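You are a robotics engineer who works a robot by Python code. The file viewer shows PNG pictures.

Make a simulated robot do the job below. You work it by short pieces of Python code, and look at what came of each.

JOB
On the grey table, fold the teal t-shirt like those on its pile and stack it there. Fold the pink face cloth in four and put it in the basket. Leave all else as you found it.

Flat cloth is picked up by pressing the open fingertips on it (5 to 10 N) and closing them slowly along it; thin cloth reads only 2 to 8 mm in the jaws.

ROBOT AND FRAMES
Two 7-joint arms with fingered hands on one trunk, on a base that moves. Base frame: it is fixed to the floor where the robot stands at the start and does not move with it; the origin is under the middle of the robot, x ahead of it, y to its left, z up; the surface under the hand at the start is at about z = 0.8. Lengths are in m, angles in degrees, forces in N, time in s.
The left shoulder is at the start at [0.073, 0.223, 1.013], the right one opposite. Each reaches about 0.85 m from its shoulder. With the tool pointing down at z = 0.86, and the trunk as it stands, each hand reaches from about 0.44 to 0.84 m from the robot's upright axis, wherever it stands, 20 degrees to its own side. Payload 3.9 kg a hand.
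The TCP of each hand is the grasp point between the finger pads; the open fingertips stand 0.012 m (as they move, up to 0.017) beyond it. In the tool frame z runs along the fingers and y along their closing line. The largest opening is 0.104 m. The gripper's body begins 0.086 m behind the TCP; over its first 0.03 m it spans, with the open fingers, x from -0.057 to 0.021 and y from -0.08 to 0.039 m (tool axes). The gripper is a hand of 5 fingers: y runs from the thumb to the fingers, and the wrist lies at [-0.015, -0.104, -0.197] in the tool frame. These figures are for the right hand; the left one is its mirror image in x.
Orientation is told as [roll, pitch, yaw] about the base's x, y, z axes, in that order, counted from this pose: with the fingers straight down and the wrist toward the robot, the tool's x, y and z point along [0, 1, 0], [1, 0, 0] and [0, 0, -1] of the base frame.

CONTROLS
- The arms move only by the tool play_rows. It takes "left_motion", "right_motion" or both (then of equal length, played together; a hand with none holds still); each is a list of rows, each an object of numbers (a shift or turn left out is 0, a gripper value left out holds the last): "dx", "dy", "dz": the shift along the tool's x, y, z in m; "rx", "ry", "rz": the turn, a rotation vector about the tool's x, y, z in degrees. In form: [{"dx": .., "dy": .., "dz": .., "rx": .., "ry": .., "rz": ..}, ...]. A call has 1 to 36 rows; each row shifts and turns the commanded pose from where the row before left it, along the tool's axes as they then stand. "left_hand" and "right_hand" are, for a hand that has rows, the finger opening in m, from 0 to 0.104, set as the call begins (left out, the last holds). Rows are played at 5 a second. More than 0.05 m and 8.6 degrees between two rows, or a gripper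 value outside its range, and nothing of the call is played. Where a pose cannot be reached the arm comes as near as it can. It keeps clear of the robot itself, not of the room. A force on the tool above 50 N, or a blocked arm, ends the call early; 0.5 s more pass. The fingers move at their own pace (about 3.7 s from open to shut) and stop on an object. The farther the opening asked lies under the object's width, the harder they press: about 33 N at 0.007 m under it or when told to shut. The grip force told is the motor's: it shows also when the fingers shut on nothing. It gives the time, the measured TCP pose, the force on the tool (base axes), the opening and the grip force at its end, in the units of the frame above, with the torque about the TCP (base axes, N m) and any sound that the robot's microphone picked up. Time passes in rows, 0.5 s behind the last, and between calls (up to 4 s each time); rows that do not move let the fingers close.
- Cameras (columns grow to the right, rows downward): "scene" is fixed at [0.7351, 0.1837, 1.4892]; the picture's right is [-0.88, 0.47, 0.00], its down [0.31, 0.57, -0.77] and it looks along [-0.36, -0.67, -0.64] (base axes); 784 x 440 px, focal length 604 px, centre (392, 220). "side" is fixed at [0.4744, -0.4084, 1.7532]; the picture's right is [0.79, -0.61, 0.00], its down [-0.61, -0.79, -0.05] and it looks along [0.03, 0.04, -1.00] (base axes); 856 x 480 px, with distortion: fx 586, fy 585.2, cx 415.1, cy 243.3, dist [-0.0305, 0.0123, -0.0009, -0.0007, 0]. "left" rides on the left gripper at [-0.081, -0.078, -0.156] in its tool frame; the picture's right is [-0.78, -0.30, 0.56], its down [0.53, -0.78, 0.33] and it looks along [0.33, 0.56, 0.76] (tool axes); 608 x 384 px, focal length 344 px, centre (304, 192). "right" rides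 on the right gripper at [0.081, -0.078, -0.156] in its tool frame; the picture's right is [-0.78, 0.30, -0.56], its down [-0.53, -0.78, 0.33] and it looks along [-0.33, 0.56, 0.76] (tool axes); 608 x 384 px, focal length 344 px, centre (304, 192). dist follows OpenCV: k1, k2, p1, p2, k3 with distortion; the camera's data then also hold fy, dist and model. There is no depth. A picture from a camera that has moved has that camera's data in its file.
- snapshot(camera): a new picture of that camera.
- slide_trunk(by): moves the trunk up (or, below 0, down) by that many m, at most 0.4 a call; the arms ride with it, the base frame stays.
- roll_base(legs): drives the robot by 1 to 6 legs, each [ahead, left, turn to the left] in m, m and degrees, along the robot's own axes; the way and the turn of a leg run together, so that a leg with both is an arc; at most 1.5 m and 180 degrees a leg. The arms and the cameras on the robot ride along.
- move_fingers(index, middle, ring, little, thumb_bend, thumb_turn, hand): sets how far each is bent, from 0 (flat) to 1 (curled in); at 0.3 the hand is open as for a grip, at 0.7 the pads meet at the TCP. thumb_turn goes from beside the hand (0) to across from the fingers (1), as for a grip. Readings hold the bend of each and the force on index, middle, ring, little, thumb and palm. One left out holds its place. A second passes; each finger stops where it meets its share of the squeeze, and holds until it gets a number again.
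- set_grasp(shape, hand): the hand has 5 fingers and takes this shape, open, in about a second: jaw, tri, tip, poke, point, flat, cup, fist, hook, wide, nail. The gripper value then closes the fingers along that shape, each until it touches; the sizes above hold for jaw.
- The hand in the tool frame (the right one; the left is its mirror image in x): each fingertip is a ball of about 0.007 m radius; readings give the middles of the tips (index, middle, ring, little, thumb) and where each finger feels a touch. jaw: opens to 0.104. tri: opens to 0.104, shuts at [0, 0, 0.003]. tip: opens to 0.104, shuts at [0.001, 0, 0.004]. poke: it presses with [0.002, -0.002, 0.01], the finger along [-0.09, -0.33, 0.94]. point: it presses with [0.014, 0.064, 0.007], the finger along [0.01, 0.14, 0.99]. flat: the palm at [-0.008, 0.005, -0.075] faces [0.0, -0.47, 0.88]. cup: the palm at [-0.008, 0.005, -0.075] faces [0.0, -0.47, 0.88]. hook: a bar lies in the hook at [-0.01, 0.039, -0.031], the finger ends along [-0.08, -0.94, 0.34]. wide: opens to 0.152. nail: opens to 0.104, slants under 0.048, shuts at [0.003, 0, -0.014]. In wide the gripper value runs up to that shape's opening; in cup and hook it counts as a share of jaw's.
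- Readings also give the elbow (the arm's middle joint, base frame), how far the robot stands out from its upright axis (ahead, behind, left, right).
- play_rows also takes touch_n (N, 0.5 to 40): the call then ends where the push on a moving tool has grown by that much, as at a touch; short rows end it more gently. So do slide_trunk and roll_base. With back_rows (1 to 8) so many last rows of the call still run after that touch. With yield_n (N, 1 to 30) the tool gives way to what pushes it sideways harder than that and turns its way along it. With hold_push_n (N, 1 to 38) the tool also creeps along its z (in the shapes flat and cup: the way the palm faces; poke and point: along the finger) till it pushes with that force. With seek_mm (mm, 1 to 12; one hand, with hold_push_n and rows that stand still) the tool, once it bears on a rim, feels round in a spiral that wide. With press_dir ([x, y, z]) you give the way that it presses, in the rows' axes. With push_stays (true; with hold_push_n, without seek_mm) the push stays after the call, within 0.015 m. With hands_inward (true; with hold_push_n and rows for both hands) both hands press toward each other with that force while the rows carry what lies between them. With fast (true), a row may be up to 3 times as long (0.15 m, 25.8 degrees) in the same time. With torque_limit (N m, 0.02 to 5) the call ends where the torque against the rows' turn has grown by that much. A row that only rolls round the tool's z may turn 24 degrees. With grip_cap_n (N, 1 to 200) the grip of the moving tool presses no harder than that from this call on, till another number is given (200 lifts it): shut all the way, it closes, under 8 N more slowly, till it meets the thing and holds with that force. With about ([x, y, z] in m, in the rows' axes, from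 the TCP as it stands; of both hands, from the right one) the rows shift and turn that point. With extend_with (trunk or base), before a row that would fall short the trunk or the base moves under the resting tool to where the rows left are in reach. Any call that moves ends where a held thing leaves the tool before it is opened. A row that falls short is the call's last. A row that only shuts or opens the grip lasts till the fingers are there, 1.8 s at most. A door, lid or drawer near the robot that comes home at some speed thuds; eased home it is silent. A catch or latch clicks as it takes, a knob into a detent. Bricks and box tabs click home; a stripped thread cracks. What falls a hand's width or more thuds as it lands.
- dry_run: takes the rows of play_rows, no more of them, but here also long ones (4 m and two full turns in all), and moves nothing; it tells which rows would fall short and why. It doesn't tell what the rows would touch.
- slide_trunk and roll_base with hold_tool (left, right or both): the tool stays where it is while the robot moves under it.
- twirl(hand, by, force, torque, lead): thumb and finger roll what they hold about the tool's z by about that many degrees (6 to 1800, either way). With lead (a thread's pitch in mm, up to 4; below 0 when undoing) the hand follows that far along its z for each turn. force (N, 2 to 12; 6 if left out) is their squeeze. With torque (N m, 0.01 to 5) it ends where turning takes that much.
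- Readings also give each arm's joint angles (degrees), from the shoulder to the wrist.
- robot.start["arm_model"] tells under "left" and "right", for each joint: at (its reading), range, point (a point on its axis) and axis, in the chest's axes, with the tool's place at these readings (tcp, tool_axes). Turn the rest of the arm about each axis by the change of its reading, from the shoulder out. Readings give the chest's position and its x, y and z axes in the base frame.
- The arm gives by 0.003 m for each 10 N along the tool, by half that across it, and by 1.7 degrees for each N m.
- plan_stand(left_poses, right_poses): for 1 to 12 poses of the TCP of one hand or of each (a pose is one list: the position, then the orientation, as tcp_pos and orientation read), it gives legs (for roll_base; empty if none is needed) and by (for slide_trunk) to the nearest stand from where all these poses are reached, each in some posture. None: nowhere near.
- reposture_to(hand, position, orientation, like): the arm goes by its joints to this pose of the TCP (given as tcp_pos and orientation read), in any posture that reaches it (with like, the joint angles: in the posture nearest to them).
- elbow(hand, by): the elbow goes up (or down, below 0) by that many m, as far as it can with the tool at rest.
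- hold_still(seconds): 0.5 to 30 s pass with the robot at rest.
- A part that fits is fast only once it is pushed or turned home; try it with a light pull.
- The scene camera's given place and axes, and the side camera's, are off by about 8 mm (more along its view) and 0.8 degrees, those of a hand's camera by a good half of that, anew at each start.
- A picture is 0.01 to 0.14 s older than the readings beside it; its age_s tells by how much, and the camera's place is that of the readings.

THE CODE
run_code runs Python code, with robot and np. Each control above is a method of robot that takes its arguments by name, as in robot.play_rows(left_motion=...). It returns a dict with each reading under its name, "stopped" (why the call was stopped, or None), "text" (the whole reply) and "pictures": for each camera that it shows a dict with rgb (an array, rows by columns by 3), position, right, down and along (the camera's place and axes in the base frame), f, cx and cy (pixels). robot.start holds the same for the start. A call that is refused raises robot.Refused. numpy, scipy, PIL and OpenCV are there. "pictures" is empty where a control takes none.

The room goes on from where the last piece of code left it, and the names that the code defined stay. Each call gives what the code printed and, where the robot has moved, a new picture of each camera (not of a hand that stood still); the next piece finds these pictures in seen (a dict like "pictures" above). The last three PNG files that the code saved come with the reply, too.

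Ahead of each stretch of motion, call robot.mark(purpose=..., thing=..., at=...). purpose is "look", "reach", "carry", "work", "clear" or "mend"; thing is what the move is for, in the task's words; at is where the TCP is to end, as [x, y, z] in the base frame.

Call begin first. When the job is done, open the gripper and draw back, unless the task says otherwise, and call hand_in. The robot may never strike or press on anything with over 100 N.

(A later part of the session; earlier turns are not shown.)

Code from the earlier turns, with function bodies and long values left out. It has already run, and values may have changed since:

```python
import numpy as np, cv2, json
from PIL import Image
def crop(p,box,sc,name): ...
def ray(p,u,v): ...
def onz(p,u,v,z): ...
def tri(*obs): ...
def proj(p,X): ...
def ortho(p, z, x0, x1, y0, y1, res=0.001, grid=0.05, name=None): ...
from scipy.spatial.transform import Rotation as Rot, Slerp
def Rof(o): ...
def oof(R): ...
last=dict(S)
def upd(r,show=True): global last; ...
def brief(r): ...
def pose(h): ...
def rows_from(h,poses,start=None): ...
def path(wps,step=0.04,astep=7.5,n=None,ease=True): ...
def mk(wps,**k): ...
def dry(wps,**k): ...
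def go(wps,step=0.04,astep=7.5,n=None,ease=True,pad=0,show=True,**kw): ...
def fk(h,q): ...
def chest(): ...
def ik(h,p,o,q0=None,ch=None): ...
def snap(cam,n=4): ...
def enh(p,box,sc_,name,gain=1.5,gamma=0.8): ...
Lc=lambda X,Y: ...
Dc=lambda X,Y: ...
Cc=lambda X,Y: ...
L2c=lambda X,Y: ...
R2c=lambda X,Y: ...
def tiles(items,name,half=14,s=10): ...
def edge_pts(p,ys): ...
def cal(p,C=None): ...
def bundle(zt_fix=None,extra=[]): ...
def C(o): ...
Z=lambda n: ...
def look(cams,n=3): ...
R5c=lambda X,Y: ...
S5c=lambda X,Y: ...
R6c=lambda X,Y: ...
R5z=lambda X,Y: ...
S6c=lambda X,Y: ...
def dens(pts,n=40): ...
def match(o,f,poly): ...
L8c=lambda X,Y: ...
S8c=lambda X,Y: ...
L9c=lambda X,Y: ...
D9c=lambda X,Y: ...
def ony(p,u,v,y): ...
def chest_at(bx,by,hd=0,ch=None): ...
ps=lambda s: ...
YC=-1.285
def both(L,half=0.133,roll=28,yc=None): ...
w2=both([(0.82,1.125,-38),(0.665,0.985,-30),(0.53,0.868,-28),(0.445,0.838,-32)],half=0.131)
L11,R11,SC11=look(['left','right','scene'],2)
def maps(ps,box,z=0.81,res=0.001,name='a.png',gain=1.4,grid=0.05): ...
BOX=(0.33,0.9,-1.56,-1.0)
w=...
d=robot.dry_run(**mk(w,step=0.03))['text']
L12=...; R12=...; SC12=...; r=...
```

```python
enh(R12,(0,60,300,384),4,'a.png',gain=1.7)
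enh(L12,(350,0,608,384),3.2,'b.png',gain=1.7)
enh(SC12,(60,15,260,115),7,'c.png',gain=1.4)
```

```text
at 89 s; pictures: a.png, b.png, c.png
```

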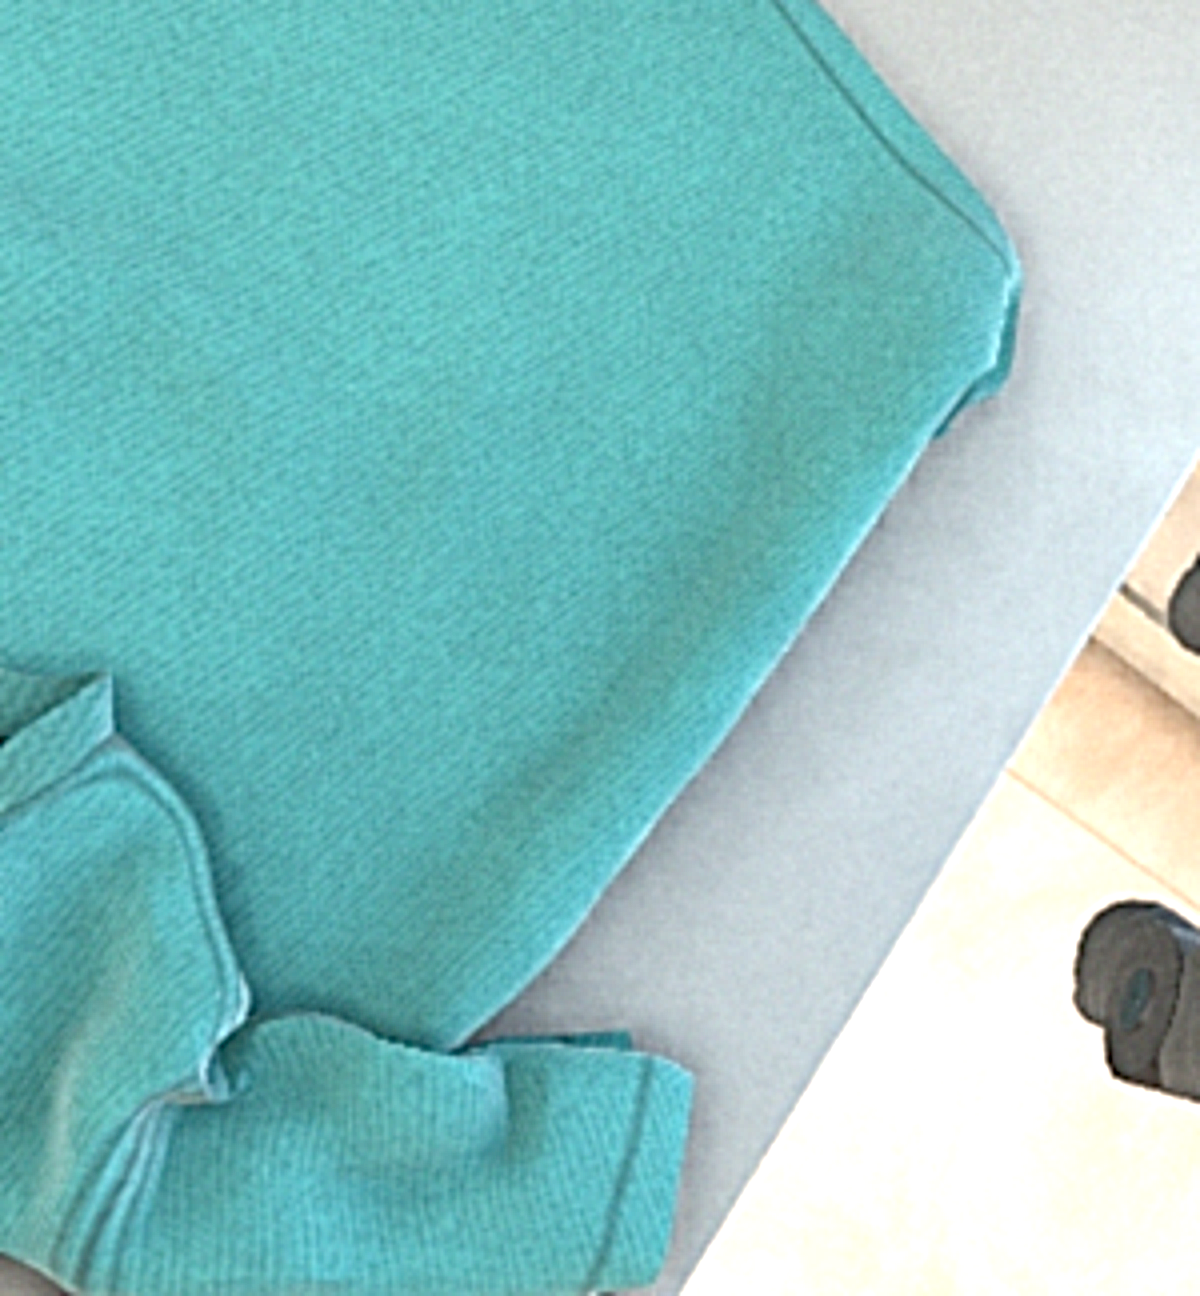

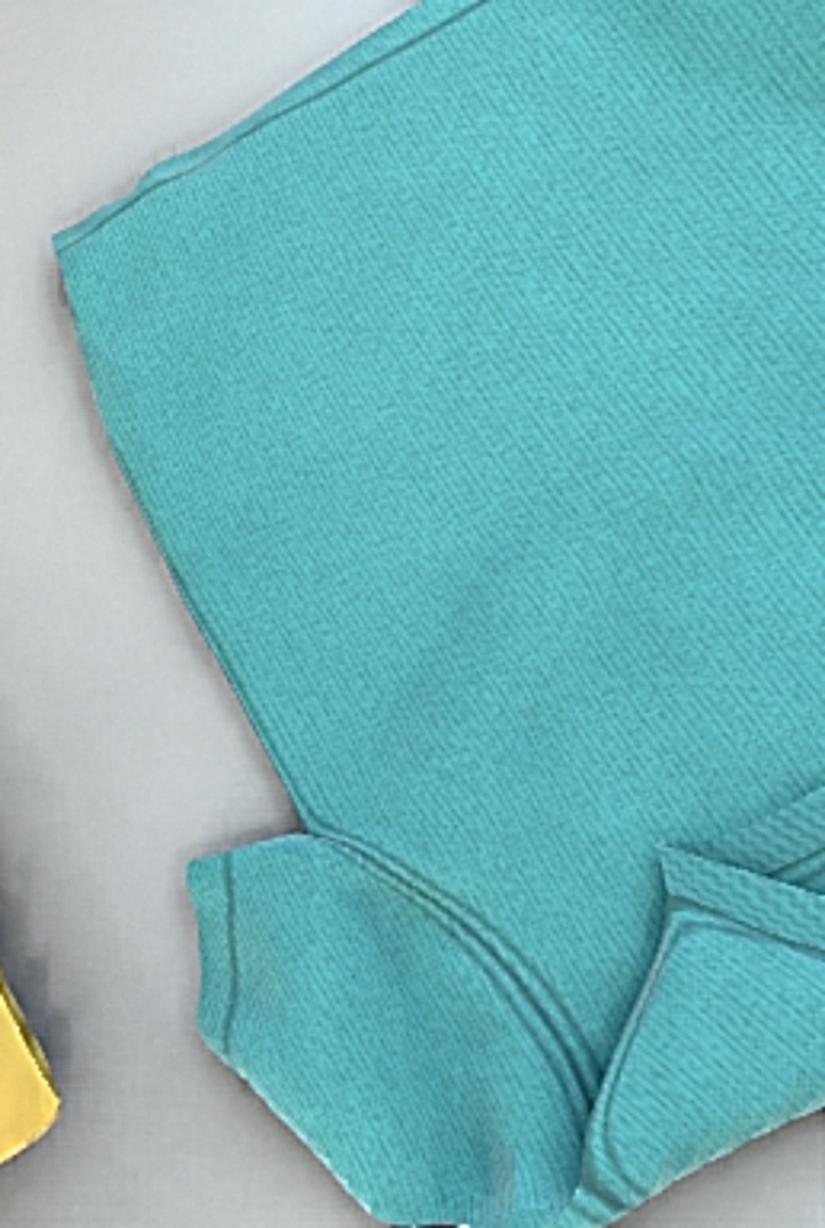

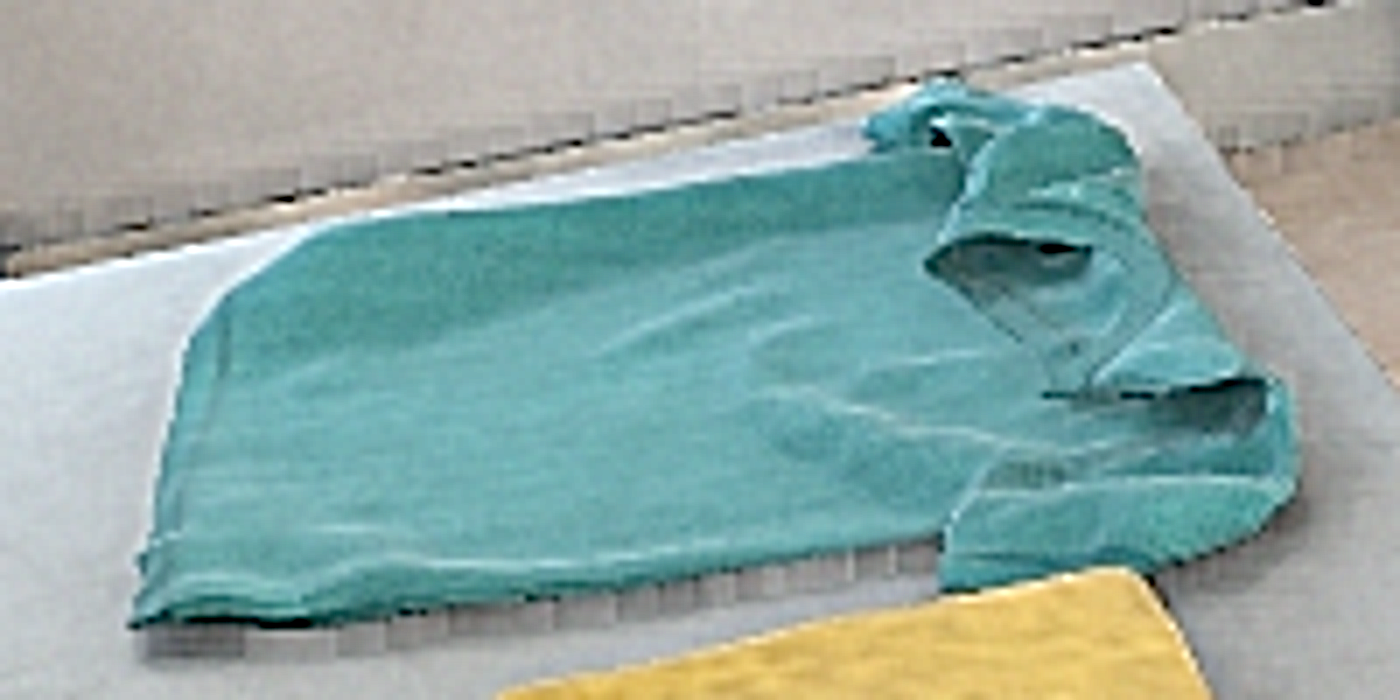

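```python
R12c=lambda X,Y:(cal(R12),X/4,60+Y/4); L12c=lambda X,Y:(cal(L12),350+X/3.2,Y/3.2); S12c=lambda X,Y:(cal(SC12),60+X/7,15+Y/7)
print('R tip',tri(R12c(108,673),S12c(925,265)))
print('L tip',tri(L12c(660,843),S12c(1043,395)))
print('R hemcorner',tri(R12c(1015,270),S12c(230,297)))
print('L hemcorner',tri(L12c(53,235),S12c(132,625)))
print('L armpit',tri(L12c(308,830),S12c(945,535)))
for X in [(165,780),(205,870),(248,1000)]: print('R shoulder',match(R12c(*X),S12c,[(925,265),(965,200),(975,155),(1020,125),(1035,108)]))
for X in [(660,950),(615,1060),(590,1150)]: print('L shoulder',match(L12c(*X),S12c,[(1043,395),(1100,392),(1180,388),(1260,372)]))
for X in [(900,490),(750,700),(600,900)]: print('ridge',[onz(*R12c(*X),z) for z in (0.81,0.825)])
for u,v in [(300,235),(500,205),(700,178),(870,155)]:
    print('ridge top',ony(*S12c(u,v),-1.425))
for pt in (0,15,25):
  for x in (0.49,0.36):
    for h,s_,y in (('left',1,-1.205),('right',-1,-1.35)):
        q,e,el=ik(h,(x,y,0.835),Rot.from_euler('y',pt,degrees=True).as_matrix()@Rof((0,0,-30*s_))); print(h,pt,x,q.round(0),round(e,2))
```

```text
R tip (array([ 0.4976, -1.3291,  0.8183]), [0.0034, 0.0034])
L tip (array([ 0.4854, -1.2251,  0.8095]), [0.0036, 0.0036])
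R hemcorner (array([ 0.7228, -1.4312,  0.8178]), [0.0043, 0.0043])
L hemcorner (array([ 0.7846, -1.2091,  0.8113]), [0.0035, 0.0035])
L armpit (array([ 0.5395, -1.1489,  0.8057]), [0.0027, 0.0027])
R shoulder (array([ 0.4886, -1.3514,  0.8104]), [0.0, 0.0], array([929., 258.]))
R shoulder (array([ 0.4774, -1.3699,  0.811 ]), [0.0001, 0.0001], array([946., 232.]))
R shoulder (array([ 0.4602, -1.3942,  0.8188]), [0.0001, 0.0001], array([970., 178.]))
L shoulder (array([ 0.4667, -1.207 ,  0.8145]), [0.0, 0.0], array([1097.,  392.]))
L shoulder (array([ 0.4503, -1.18  ,  0.8235]), [0.0001, 0.0001], array([1162.,  389.]))
L shoulder (array([ 0.4362, -1.1613,  0.8311]), [0.0, 0.0], array([1215.,  381.]))
ridge [array([ 0.6481, -1.4442,  0.81  ]), array([ 0.6419, -1.4425,  0.825 ])]
ridge [array([ 0.5734, -1.4444,  0.81  ]), array([ 0.5701, -1.4427,  0.825 ])]
ridge [array([ 0.5126, -1.4431,  0.81  ]), array([ 0.5117, -1.4415,  0.825 ])]
ridge top [ 0.6904 -1.425   0.8348]
ridge top [ 0.622  -1.425   0.8313]
ridge top [ 0.5514 -1.425   0.8265]
ridge top [ 0.4893 -1.425   0.8223]
left 0 0.49 [ 63.  34. -70. 114.  42. -73.  44.] 0.0
right 0 0.49 [ 61.  44. -67. 118.  44. -70.  41.] 0.0
left 0 0.36 [ 58.  37. -76. 138.  31. -86.  60.] 0.0
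right 0 0.36 [ 55.  50. -72. 142.  34. -80.  57.] 0.34
left 15 0.49 [ 65.  30. -66. 103.  59. -79.  36.] 0.0
right 15 0.49 [ 64.  39. -64. 107.  62. -77.  34.] 0.0
left 15 0.36 [ 60.  36. -70. 130.  52. -86.  55.] 0.0
right 15 0.36 [ 58.  48. -67. 134.  55. -81.  52.] 0.0
left 25 0.49 [ 66.  26. -63.  94.  67. -85.  32.] 0.0
right 25 0.49 [ 65.  35. -62.  98.  71. -83.  29.] 0.0
left 25 0.36 [ 61.  35. -67. 123.  63. -87.  52.] 0.0
right 25 0.36 [ 59.  46. -65. 127.  67. -83.  48.] 0.0
at 89 s; pictures: none, as the robot has not moved
```

```python
def tips(h,gap):
    y=gap/2+0.007; T=np.array([[0.0063,y,0.004],[-0.0108,y,0.004],[-0.027,y+0.001,0.0],[-0.043,y+0.003,-0.012],[0,-y,0.003]])
    if h=='left': T[:,0]*=-1
    return T
def Ry(a): return Rot.from_euler('y',a,degrees=True).as_matrix()
def Rx(a): return Rot.from_euler('x',a,degrees=True).as_matrix()
def Rz(a): return Rot.from_euler('z',a,degrees=True).as_matrix()
RK={'left':Ry(24)@Rof((0,0,-28)),'right':Ry(24)@Rof((0,0,28))}
def rake(h,x,y,zb,gap=0.07):
    T=tips(h,gap)@RK[h].T; c=T[:2].mean(0)
    return (np.array([x-c[0],y-c[1],zb+0.007-T[:4,2].min()]),RK[h])
print(tips('left',0.07)@RK['left'].T)
w1={'left':[rake('left',0.525,-1.207,0.86),rake('left',0.508,-1.21,0.8105)],'right':[rake('right',0.54,-1.35,0.86),rake('right',0.525,-1.345,0.8105)]}
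w2={'left':[rake('left',0.44,-1.208,0.8105),rake('left',0.39,-1.205,0.816),rake('left',0.36,-1.203,0.83)],
    'right':[rake('right',0.44,-1.342,0.8105),rake('right',0.385,-1.338,0.816),rake('right',0.355,-1.336,0.83)]}
d=robot.dry_run(**mk({h:w1[h]+w2[h] for h in w1}))['text']; print(d[:600])
if d.startswith('every'):
    robot.mark(purpose="mend",thing="teal t-shirt, turned-over collar",at=w2['left'][-1][0].tolist())
    r=go(w1,step=0.025,left_hand=0.07,right_hand=0.07)
    L13,R13=look(['left','right'],2)
```

```text
[[ 0.0295 -0.0253 -0.0175]
 [ 0.0369 -0.0102 -0.0208]
 [ 0.0463  0.0037 -0.0206]
 [ 0.0596  0.0168 -0.0134]
 [-0.0351  0.0197  0.0123]]
every row is in reach
left fingertips at the last pose, as now bent (base frame): [[0.341, -1.202, 0.847], [0.349, -1.187, 0.843], [0.358, -1.172, 0.844], [0.371, -1.16, 0.851], [0.304, -1.173, 0.864]]
right fingertips at the last pose, as now bent (base frame): [[0.338, -1.337, 0.846], [0.346, -1.351, 0.843], [0.354, -1.365, 0.843], [0.368, -1.379, 0.851], [0.3, -1.365, 0.864]]
t 92.5 stopped: None
  left [0.4739, -1.1924, 0.8386] [-11.7, 21.0, -30.1] F [0.3, -0.5, -0.1] gap 0.0693 grip 0.0 ff [0.0, 0.1, 0.1, 0.0, 0.1, 0.0] q [65.3, 29.6, -63.2, 100.3, 66.0, -85.5, 36.1]
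  right [0.4928, -1.3623, 0.838] [11.6, 21.0, 29.9] F [-0.2, 0.2, 0.1] gap 0.0682 grip 0.0 ff [0.0, 0.1, 0.0, 0.1, 0.0, 0.0] q [65.3, 37.1, -62.1, 99.6, 69.6, -83.2, 31.3]
at 92 s; pictures: scene, right, left, side
```

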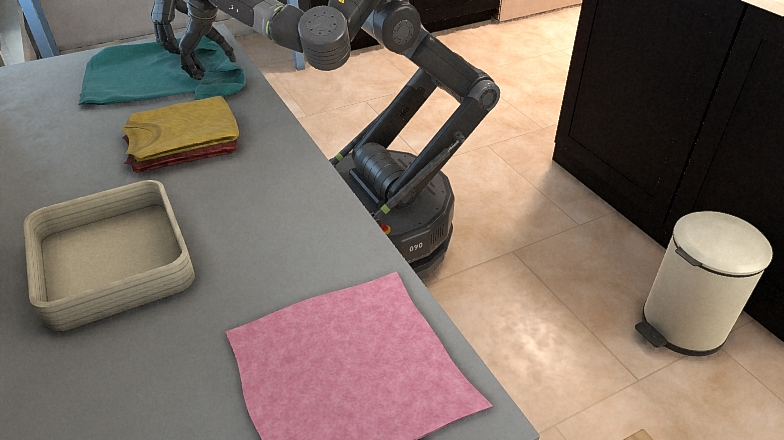

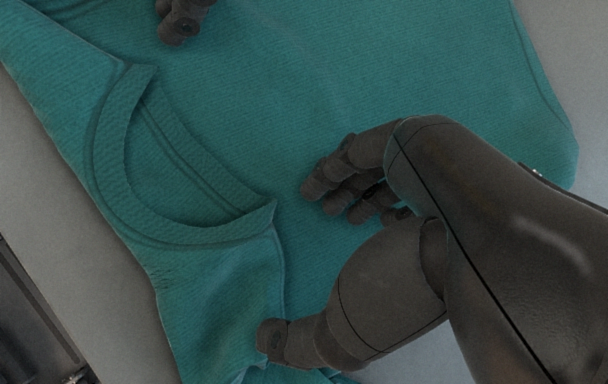

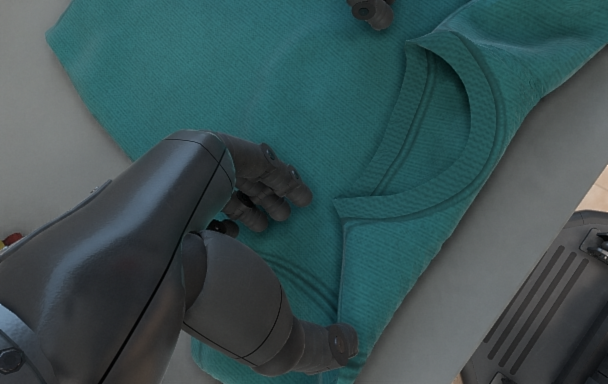

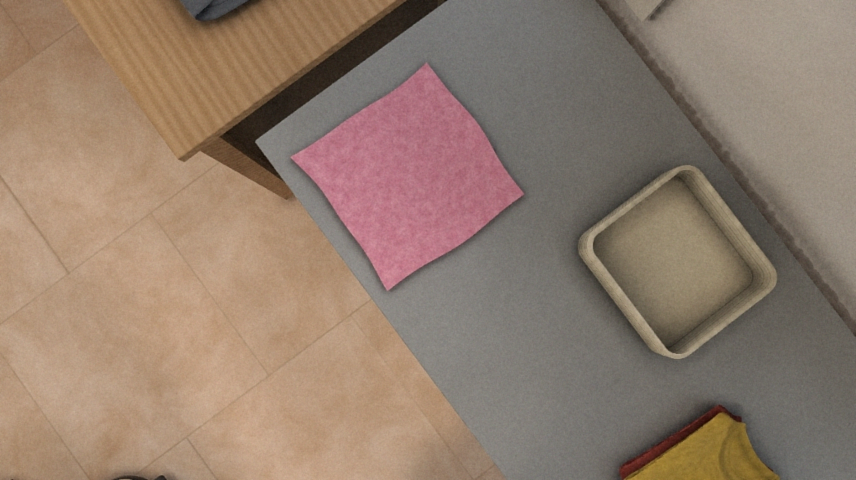

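```python
print('Ltip',tri((cal(L13),334,199),(cal(R13),156,65)),'Rtip',tri((cal(L13),404,41),(cal(R13),277,198)))
r=go(w2,step=0.015)
L14,R14,SC14=look(['left','right','scene'],2)
enh(SC14,(60,15,280,115),6,'c.png',gain=1.4)
```

```text
Ltip (array([ 0.4866, -1.2253,  0.8154]), [0.0002, 0.0002]) Rtip (array([ 0.5021, -1.3286,  0.8216]), [0.0002, 0.0002])
t 95.4 stopped: None
  left [0.327, -1.1852, 0.8578] [-11.6, 21.0, -30.1] F [0.2, -0.8, 0.0] gap 0.0694 grip 0.2 ff [0.0, 0.0, 0.0, 0.1, 0.0, 0.0] q [59.6, 38.3, -63.7, 132.4, 63.7, -92.1, 57.6]
  right [0.322, -1.3545, 0.8575] [11.9, 21.0, 30.5] F [-0.2, 0.1, -0.2] gap 0.0683 grip 0.2 ff [0.0, 0.1, 0.0, 0.1, 0.1, 0.1] q [58.7, 47.0, -62.7, 136.2, 66.0, -88.5, 56.4]
at 95 s; pictures: scene, right, left, side, c.png
```

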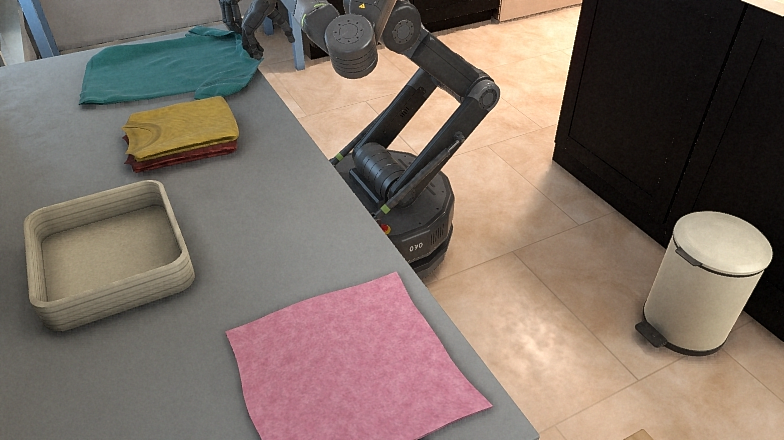

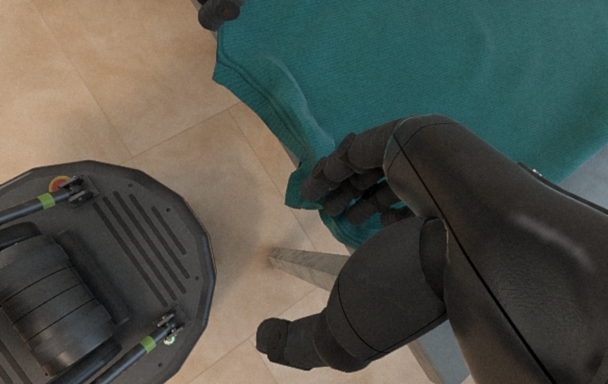

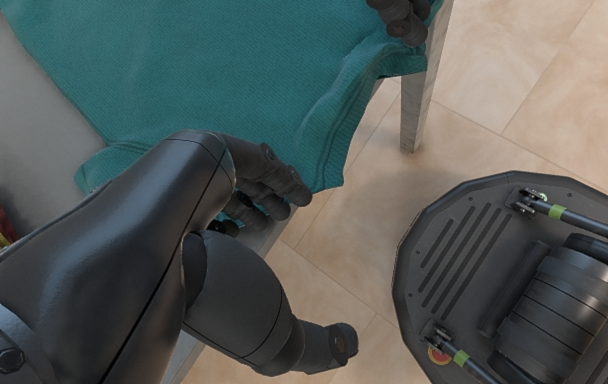

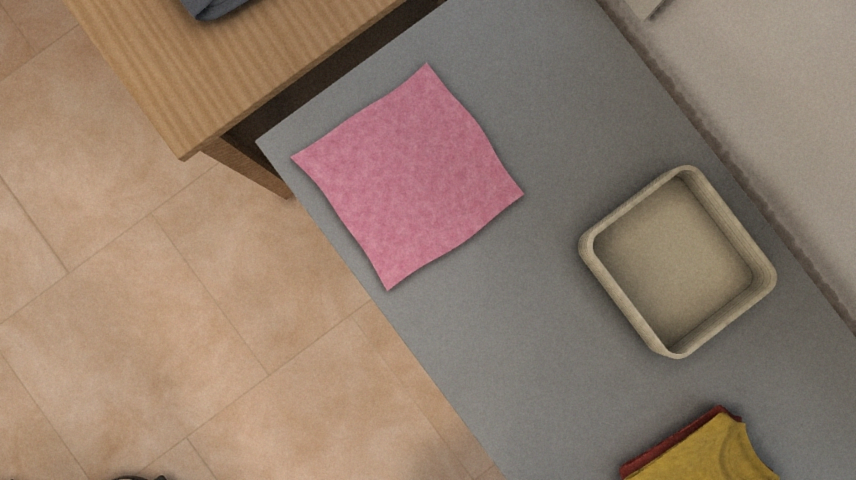

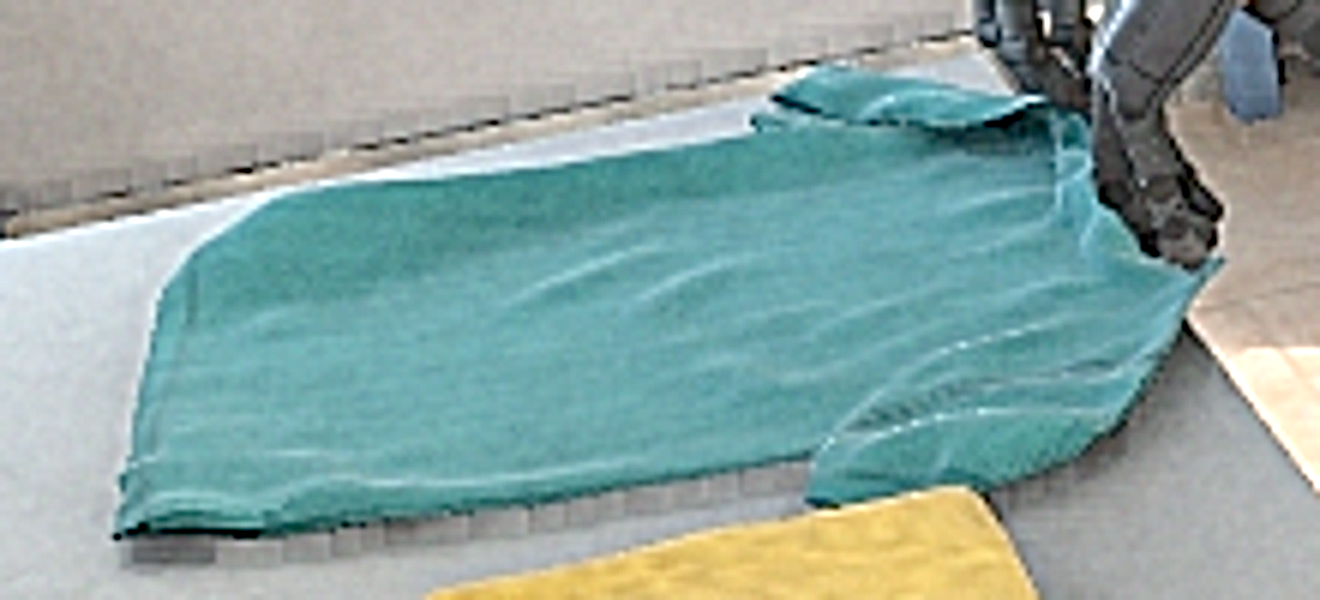

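```python
print('leg foot',onz(cal(L14),408,152,0),onz(cal(R14),270,258,0),tri((cal(L14),408,152),(cal(R14),270,258)))
print('button',tri((cal(L14),438,355),(cal(R14),59,185)))
for z in (0.2,0.28): print([round(float(np.linalg.norm(onz(cal(L14),u,v,z)[:2]-[0.0267,-1.2554])),3) for u,v in [(392,285),(400,240),(440,190),(410,350),(500,170)]])
CH1=(np.array(last['chest position']),np.array(last['chest axes']).T)
for bx in (0.06,0.08,0.10):
  for h,p,o in [('left',(0.765,-1.226,0.816),(0,0,-35)),('right',(0.742,-1.362,0.816),(0,0,30)),('left',(0.80,-1.16,0.83),(0,-15,-25)),('right',(0.80,-1.30,0.83),(0,-15,40))]:
    q,e,el=ik(h,p,o,ch=chest_at(bx,-1.27)); print(bx,h,p,q.round(0),round(e,2),el)
```

```text
leg foot [ 0.4048 -1.4488  0.    ] [ 0.3956 -1.4622  0.    ] (array([ 0.4171, -1.4844, -0.1625]), [0.0046, 0.0046])
button (array([ 0.1   , -1.0628,  0.2566]), [0.0008, 0.0008])
[0.258, 0.263, 0.271, 0.258, 0.271]
[0.257, 0.264, 0.268, 0.248, 0.26]
0.06 left (0.765, -1.226, 0.816) [ 77.   4. -62.  33.  66. -52. -13.] 0.0 [ 0.4071 -1.0416  1.0316]
0.06 right (0.742, -1.362, 0.816) [ 73.  17. -66.  53.  62. -54.   2.] 0.0 [ 0.3921 -1.5709  1.0162]
0.06 left (0.8, -1.16, 0.83) [ 72.  17. -64.  48.  60. -37.   1.] 0.0 [ 0.3891 -0.9662  1.0098]
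0.06 right (0.8, -1.3, 0.83) [ 74.   3. -54.  28.  76. -40. -33.] 0.0 [ 0.404  -1.4953  1.0216]
0.08 left (0.765, -1.226, 0.816) [ 74.   9. -64.  46.  63. -54.  -4.] 0.0 [ 0.4209 -1.0107  1.0186]
0.08 right (0.742, -1.362, 0.816) [ 72.  21. -66.  62.  60. -55.   7.] 0.0 [ 0.404  -1.5909  1.0103]
0.08 left (0.8, -1.16, 0.83) [ 70.  22. -66.  57.  56. -38.   9.] 0.0 [ 0.3995 -0.9431  1.004 ]
0.08 right (0.8, -1.3, 0.83) [ 71.  10. -59.  43.  71. -40. -21.] 0.0 [ 0.4158 -1.5307  1.0054]
0.1 left (0.765, -1.226, 0.816) [ 73.  14. -66.  55.  61. -55.   2.] 0.0 [ 0.4344 -0.9879  1.0104]
0.1 right (0.742, -1.362, 0.816) [ 70.  24. -67.  69.  58. -57.  12.] 0.0 [ 0.4158 -1.6079  1.0056]
0.1 left (0.8, -1.16, 0.83) [ 69.  25. -66.  65.  52. -40.  15.] 0.0 [ 0.4099 -0.9244  0.9991]
0.1 right (0.8, -1.3, 0.83) [ 70.  14. -62.  53.  68. -40. -12.] 0.0 [ 0.4283 -1.5564  0.9979]
at 95 s; pictures: none, as the robot has not moved
```

```python
robot.mark(purpose="mend",thing="teal t-shirt, tucked hem corner",at=[0.765,-1.226,0.816])
w={'left':[((0.345,-1.187,0.91),(-9,18,-30)),((0.46,-1.19,1.0),(0,10,-32))],'right':[((0.34,-1.36,0.91),(9,18,30)),((0.45,-1.39,1.0),(0,10,25))]}
r=go(w,step=0.035,left_hand=0.04,right_hand=0.04)
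r=upd(robot.roll_base(legs=[[0.06,-0.015,-1.0]]),False); print(r['robot x, y, heading'])
L15,R15,SC15=look(['left','right','scene'],3)
maps([L15,R15],BOX,res=0.0008)
```

```text
t 97.2 stopped: None
  left [0.4604, -1.1897, 1.0004] [-0.2, 10.3, -32.4] F [-0.2, -0.6, -0.2] gap 0.0406 grip 0.0 ff [0.0, 0.0, 0.0, 0.0, 0.0, 0.0] q [81.5, 29.0, -56.5, 113.1, 70.0, -99.5, 40.6]
  right [0.45, -1.3907, 1.0004] [0.1, 10.1, 25.1] F [0.0, 0.2, -0.3] gap 0.0398 grip 0.0 ff [0.1, 0.0, 0.0, 0.0, 0.0, 0.1] q [80.9, 43.8, -54.7, 121.2, 73.7, -98.7, 44.9]
[0.0855, -1.2707, 0.1]
at 99 s; pictures: scene, right, left, side, a.png
```

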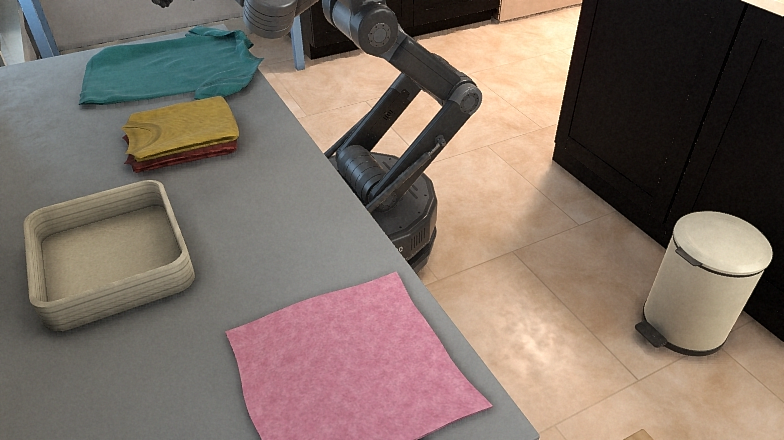

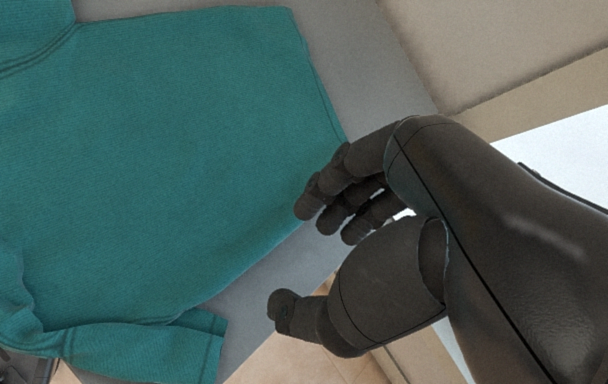

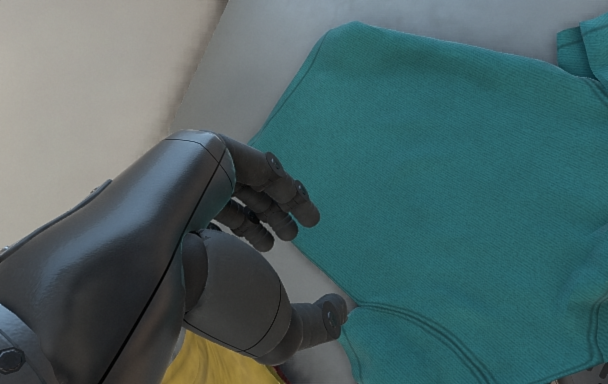

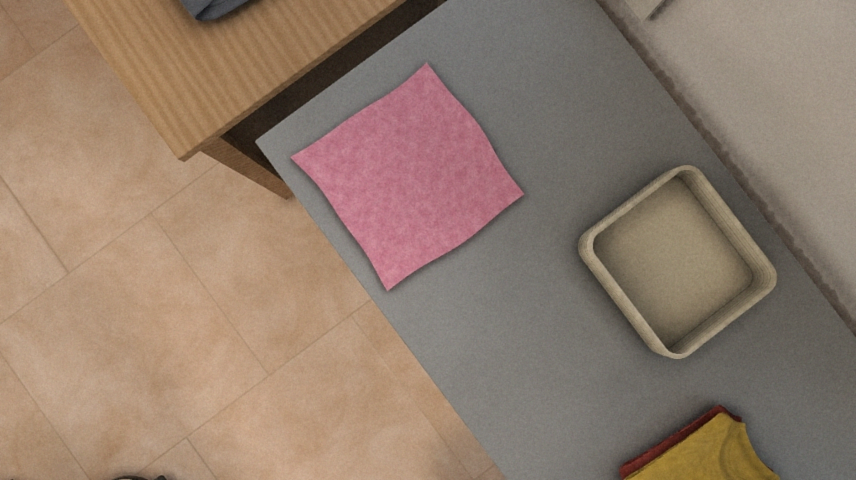

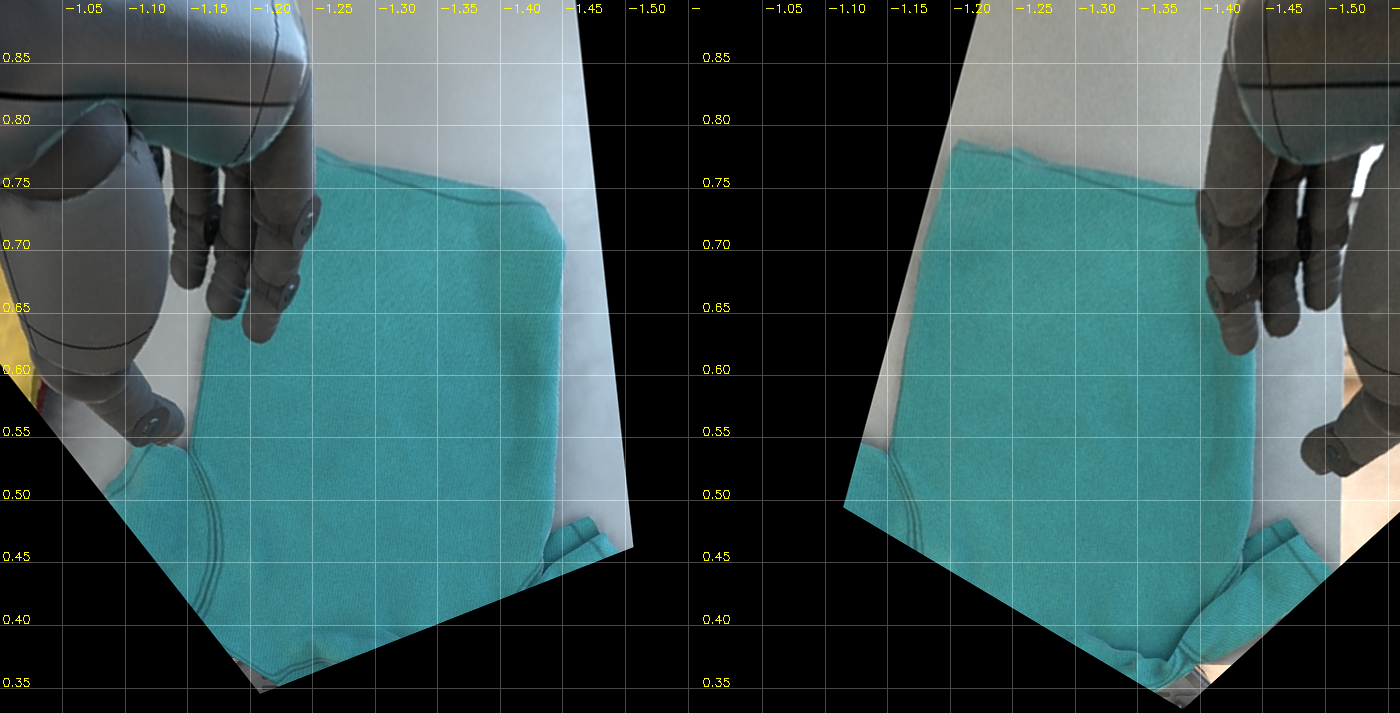

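```python
PL=np.array([0.765,-1.222]);PR=np.array([0.739,-1.364])
w={'left':[((0.68,-1.218,0.93),(0,3,-35)),((*PL,0.86),(0,0,-35)),((*PL,0.829),(0,0,-35))],
   'right':[((0.665,-1.38,0.93),(0,3,28)),((*PR,0.86),(0,0,28)),((*PR,0.829),(0,0,28))]}
d=robot.dry_run(**mk(w))['text']; print(d[:600])
if d.startswith('every'):
    r=go(w,step=0.028)
    print(r['left_fingertips'],r['right_fingertips'])
    L16,R16=look(['left','right'],2)
```

```text
every row is in reach
left fingertips at the last pose, as now bent (base frame): [[0.784, -1.243, 0.825], [0.794, -1.229, 0.825], [0.804, -1.215, 0.829], [0.814, -1.204, 0.841], [0.743, -1.206, 0.826]]
right fingertips at the last pose, as now bent (base frame): [[0.76, -1.346, 0.825], [0.768, -1.361, 0.825], [0.777, -1.375, 0.829], [0.786, -1.388, 0.841], [0.714, -1.377, 0.826]]
t 101.9 stopped: None
  left [0.7655, -1.2227, 0.8284] [0.1, 0.0, -35.1] F [0.1, -0.4, 0.2] gap 0.0407 grip 0.2 ff [0.0, 0.0, 0.0, 0.0, 0.1, 0.0] q [72.6, 11.3, -59.4, 51.7, 58.5, -58.1, -2.7]
  right [0.7401, -1.3639, 0.8286] [-0.1, 0.0, 27.8] F [0.0, -0.3, 0.1] gap 0.0399 grip 0.0 ff [0.0, 0.0, 0.0, 0.1, 0.0, 0.1] q [70.5, 21.9, -63.1, 67.4, 54.9, -59.9, 12.4]
[[-0.0055, 0.027, 0.0046], [0.0113, 0.0271, 0.004], [0.0282, 0.027, 0.0004], [0.0432, 0.0291, -0.012], [0.0001, -0.0281, 0.0024]] [[0.0055, 0.0269, 0.0041], [-0.0113, 0.0271, 0.0032], [-0.0273, 0.0278, 0.0001], [-0.0431, 0.0306, -0.012], [0.0003, -0.0278, 0.0026]]
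at 102 s; pictures: scene, right, left, side
```

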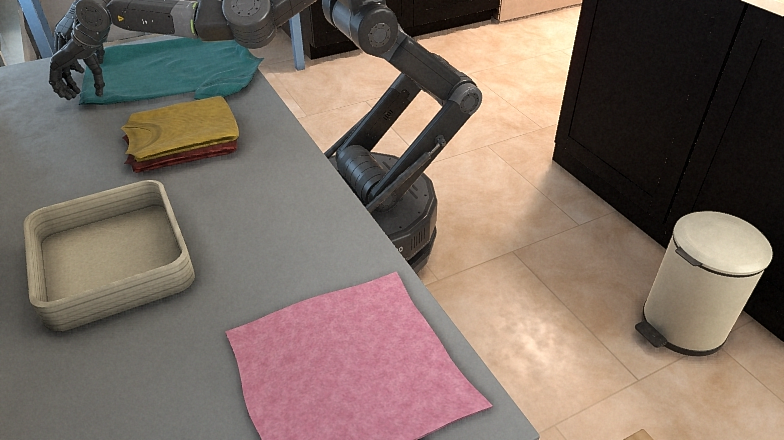

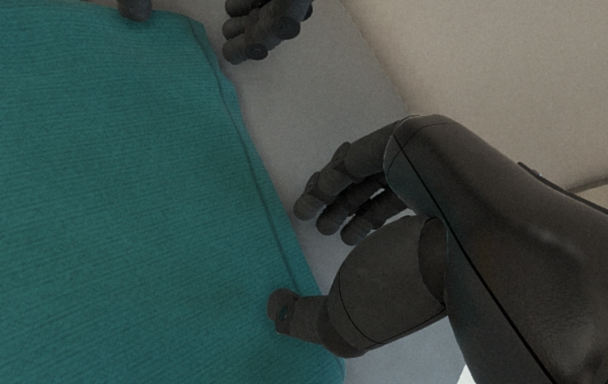

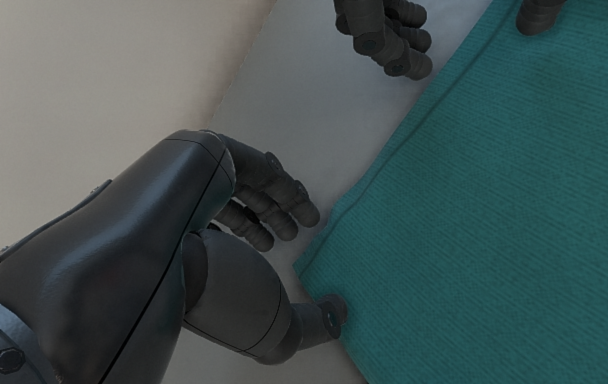

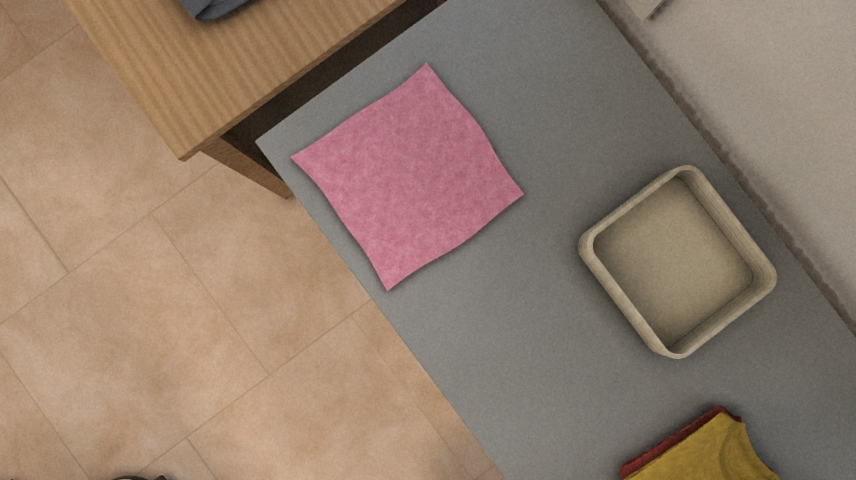

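```python
def pinch(hands,z=0.8165,n=6,rows=8,push=6):
    w={h:[(np.r_[pose(h)[0][:2],z[h] if isinstance(z,dict) else z],pose(h)[1])] for h in hands}
    r=go(w,step=0.005,ease=False,pad=2,hold_push_n=push)
    r=upd(robot.play_rows(**{h+'_motion':Z(rows) for h in hands},**{h+'_hand':0.0 for h in hands},hold_push_n=push))
    for h in hands: print(h,r[h+'_fingertips'])
    return r
r=pinch(['left','right'],z=0.818,rows=6)
L17,R17=look(['left','right'],2)
Image.fromarray(np.clip(np.hstack([np.asarray(Image.fromarray(p['rgb']).crop(b).resize((700,700),Image.BICUBIC)) for p,b in ((L17,(220,150,420,350)),(R17,(188,150,388,350)))])*1.8,0,255).astype(np.uint8)).save('a.png')
```

```text
t 103.2 stopped: None
  left [0.7652, -1.2225, 0.8125] [0.1, 0.0, -35.2] F [0.1, 0.0, 9.1] gap 0.0407 grip 0.0 ff [0.0, 0.0, 0.0, 0.1, 0.1, 0.0] q [71.5, 10.4, -59.3, 49.3, 58.3, -56.3, -4.3]
  right [0.7396, -1.3637, 0.8126] [-0.1, 0.0, 27.8] F [0.1, -1.1, 6.7] gap 0.0406 grip 0.1 ff [0.1, 0.0, 0.0, 0.0, 0.0, 0.0] q [69.1, 21.2, -63.2, 65.7, 54.3, -58.0, 11.6]
t 106.6 stopped: None
  left [0.7653, -1.2228, 0.8129] [0.1, -0.2, -35.2] F [-0.4, -1.1, 5.3] gap 0.0 grip 33.2 ff [0.1, 0.7, 0.0, 0.0, 0.1, 0.0] q [71.4, 10.6, -59.2, 49.7, 58.2, -56.2, -4.1]
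  right [0.7396, -1.3628, 0.813] [-0.1, -0.2, 27.9] F [-1.1, 0.1, 6.8] gap 0.0 grip 33.0 ff [0.0, 0.0, 0.0, 0.1, 0.0, 0.0] q [69.1, 21.3, -63.2, 66.0, 54.1, -57.9, 11.8]
left [[-0.006, 0.0036, 0.0051], [0.0117, 0.002, 0.005], [0.028, 0.0006, 0.0001], [0.0431, 0.0026, -0.0115], [0.0006, -0.01, 0.003]]
right [[0.007, 0.005, 0.0051], [-0.0118, 0.0007, 0.0038], [-0.0271, -0.0011, 0.0003], [-0.0428, 0.0016, -0.0132], [-0.0005, -0.0083, 0.0028]]
at 107 s; pictures: scene, right, left, side, a.png
```

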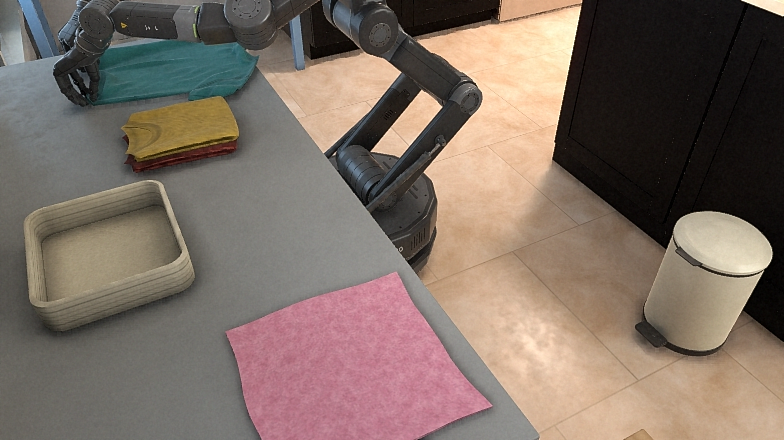

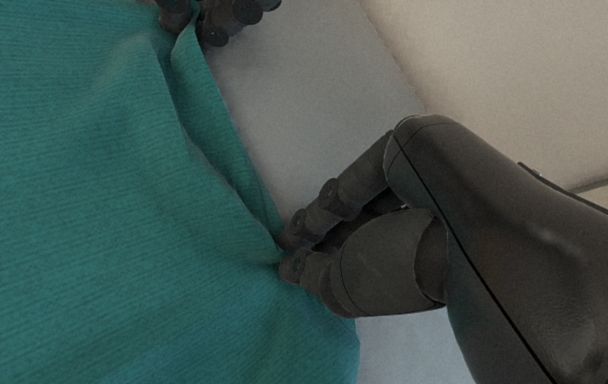

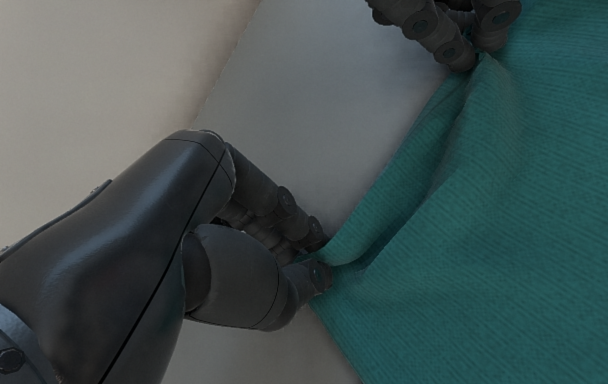

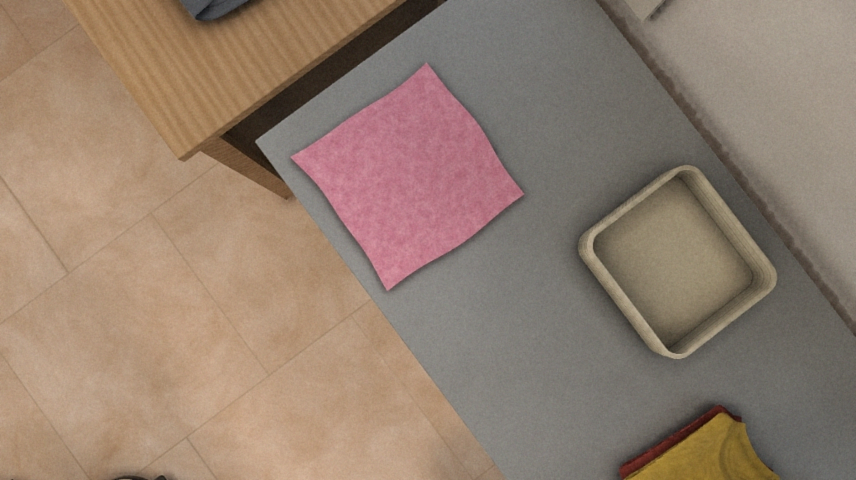

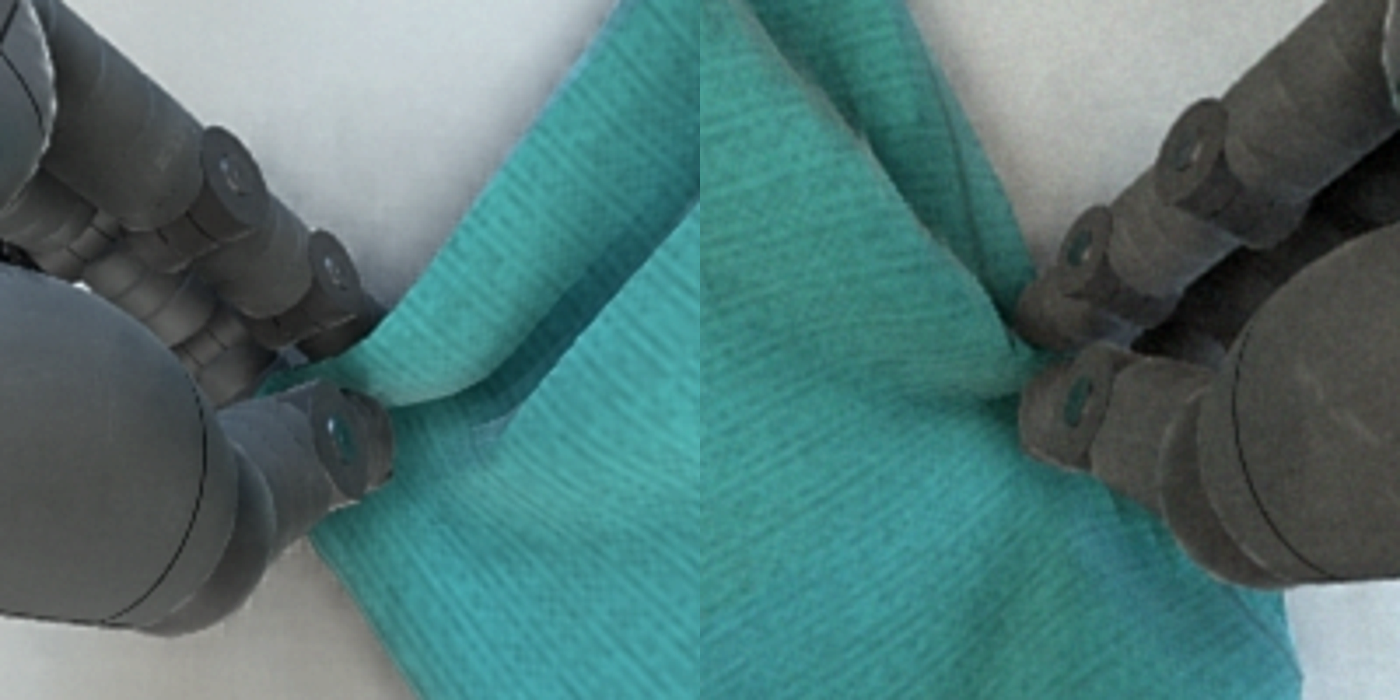

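```python
pl,Rl=pose('left');pr,Rr=pose('right')
w={'left':[(pl+[-0.002,0,0.04],Rl),(pl+[-0.012,-0.005,0.15],(0,-15,-30))],'right':[(pr+[-0.002,0,0.04],Rr),(pr+[-0.008,-0.008,0.15],(0,-15,25))]}
r=go(w,step=0.022,pad=2)
L18,R18,SC18=look(['left','right','scene'],2)
enh(SC18,(40,0,280,115),6,'c.png',gain=1.4)
```

```text
t 110.8 stopped: None
  left [0.7541, -1.2276, 0.9591] [0.1, -14.7, -29.8] F [-0.1, -0.7, 0.0] gap 0.0 grip 32.9 ff [0.0, 0.1, 0.0, 0.0, 0.0, 0.0] q [74.4, 20.7, -54.9, 77.3, 49.4, -61.0, 16.9]
  right [0.7326, -1.3715, 0.9591] [0.2, -14.8, 25.0] F [0.1, 0.5, -0.2] gap 0.0 grip 33.4 ff [0.0, 0.0, 0.0, 0.1, 0.1, 0.0] q [73.6, 31.0, -57.0, 87.5, 49.8, -61.6, 24.4]
at 111 s; pictures: scene, right, left, side, c.png
```

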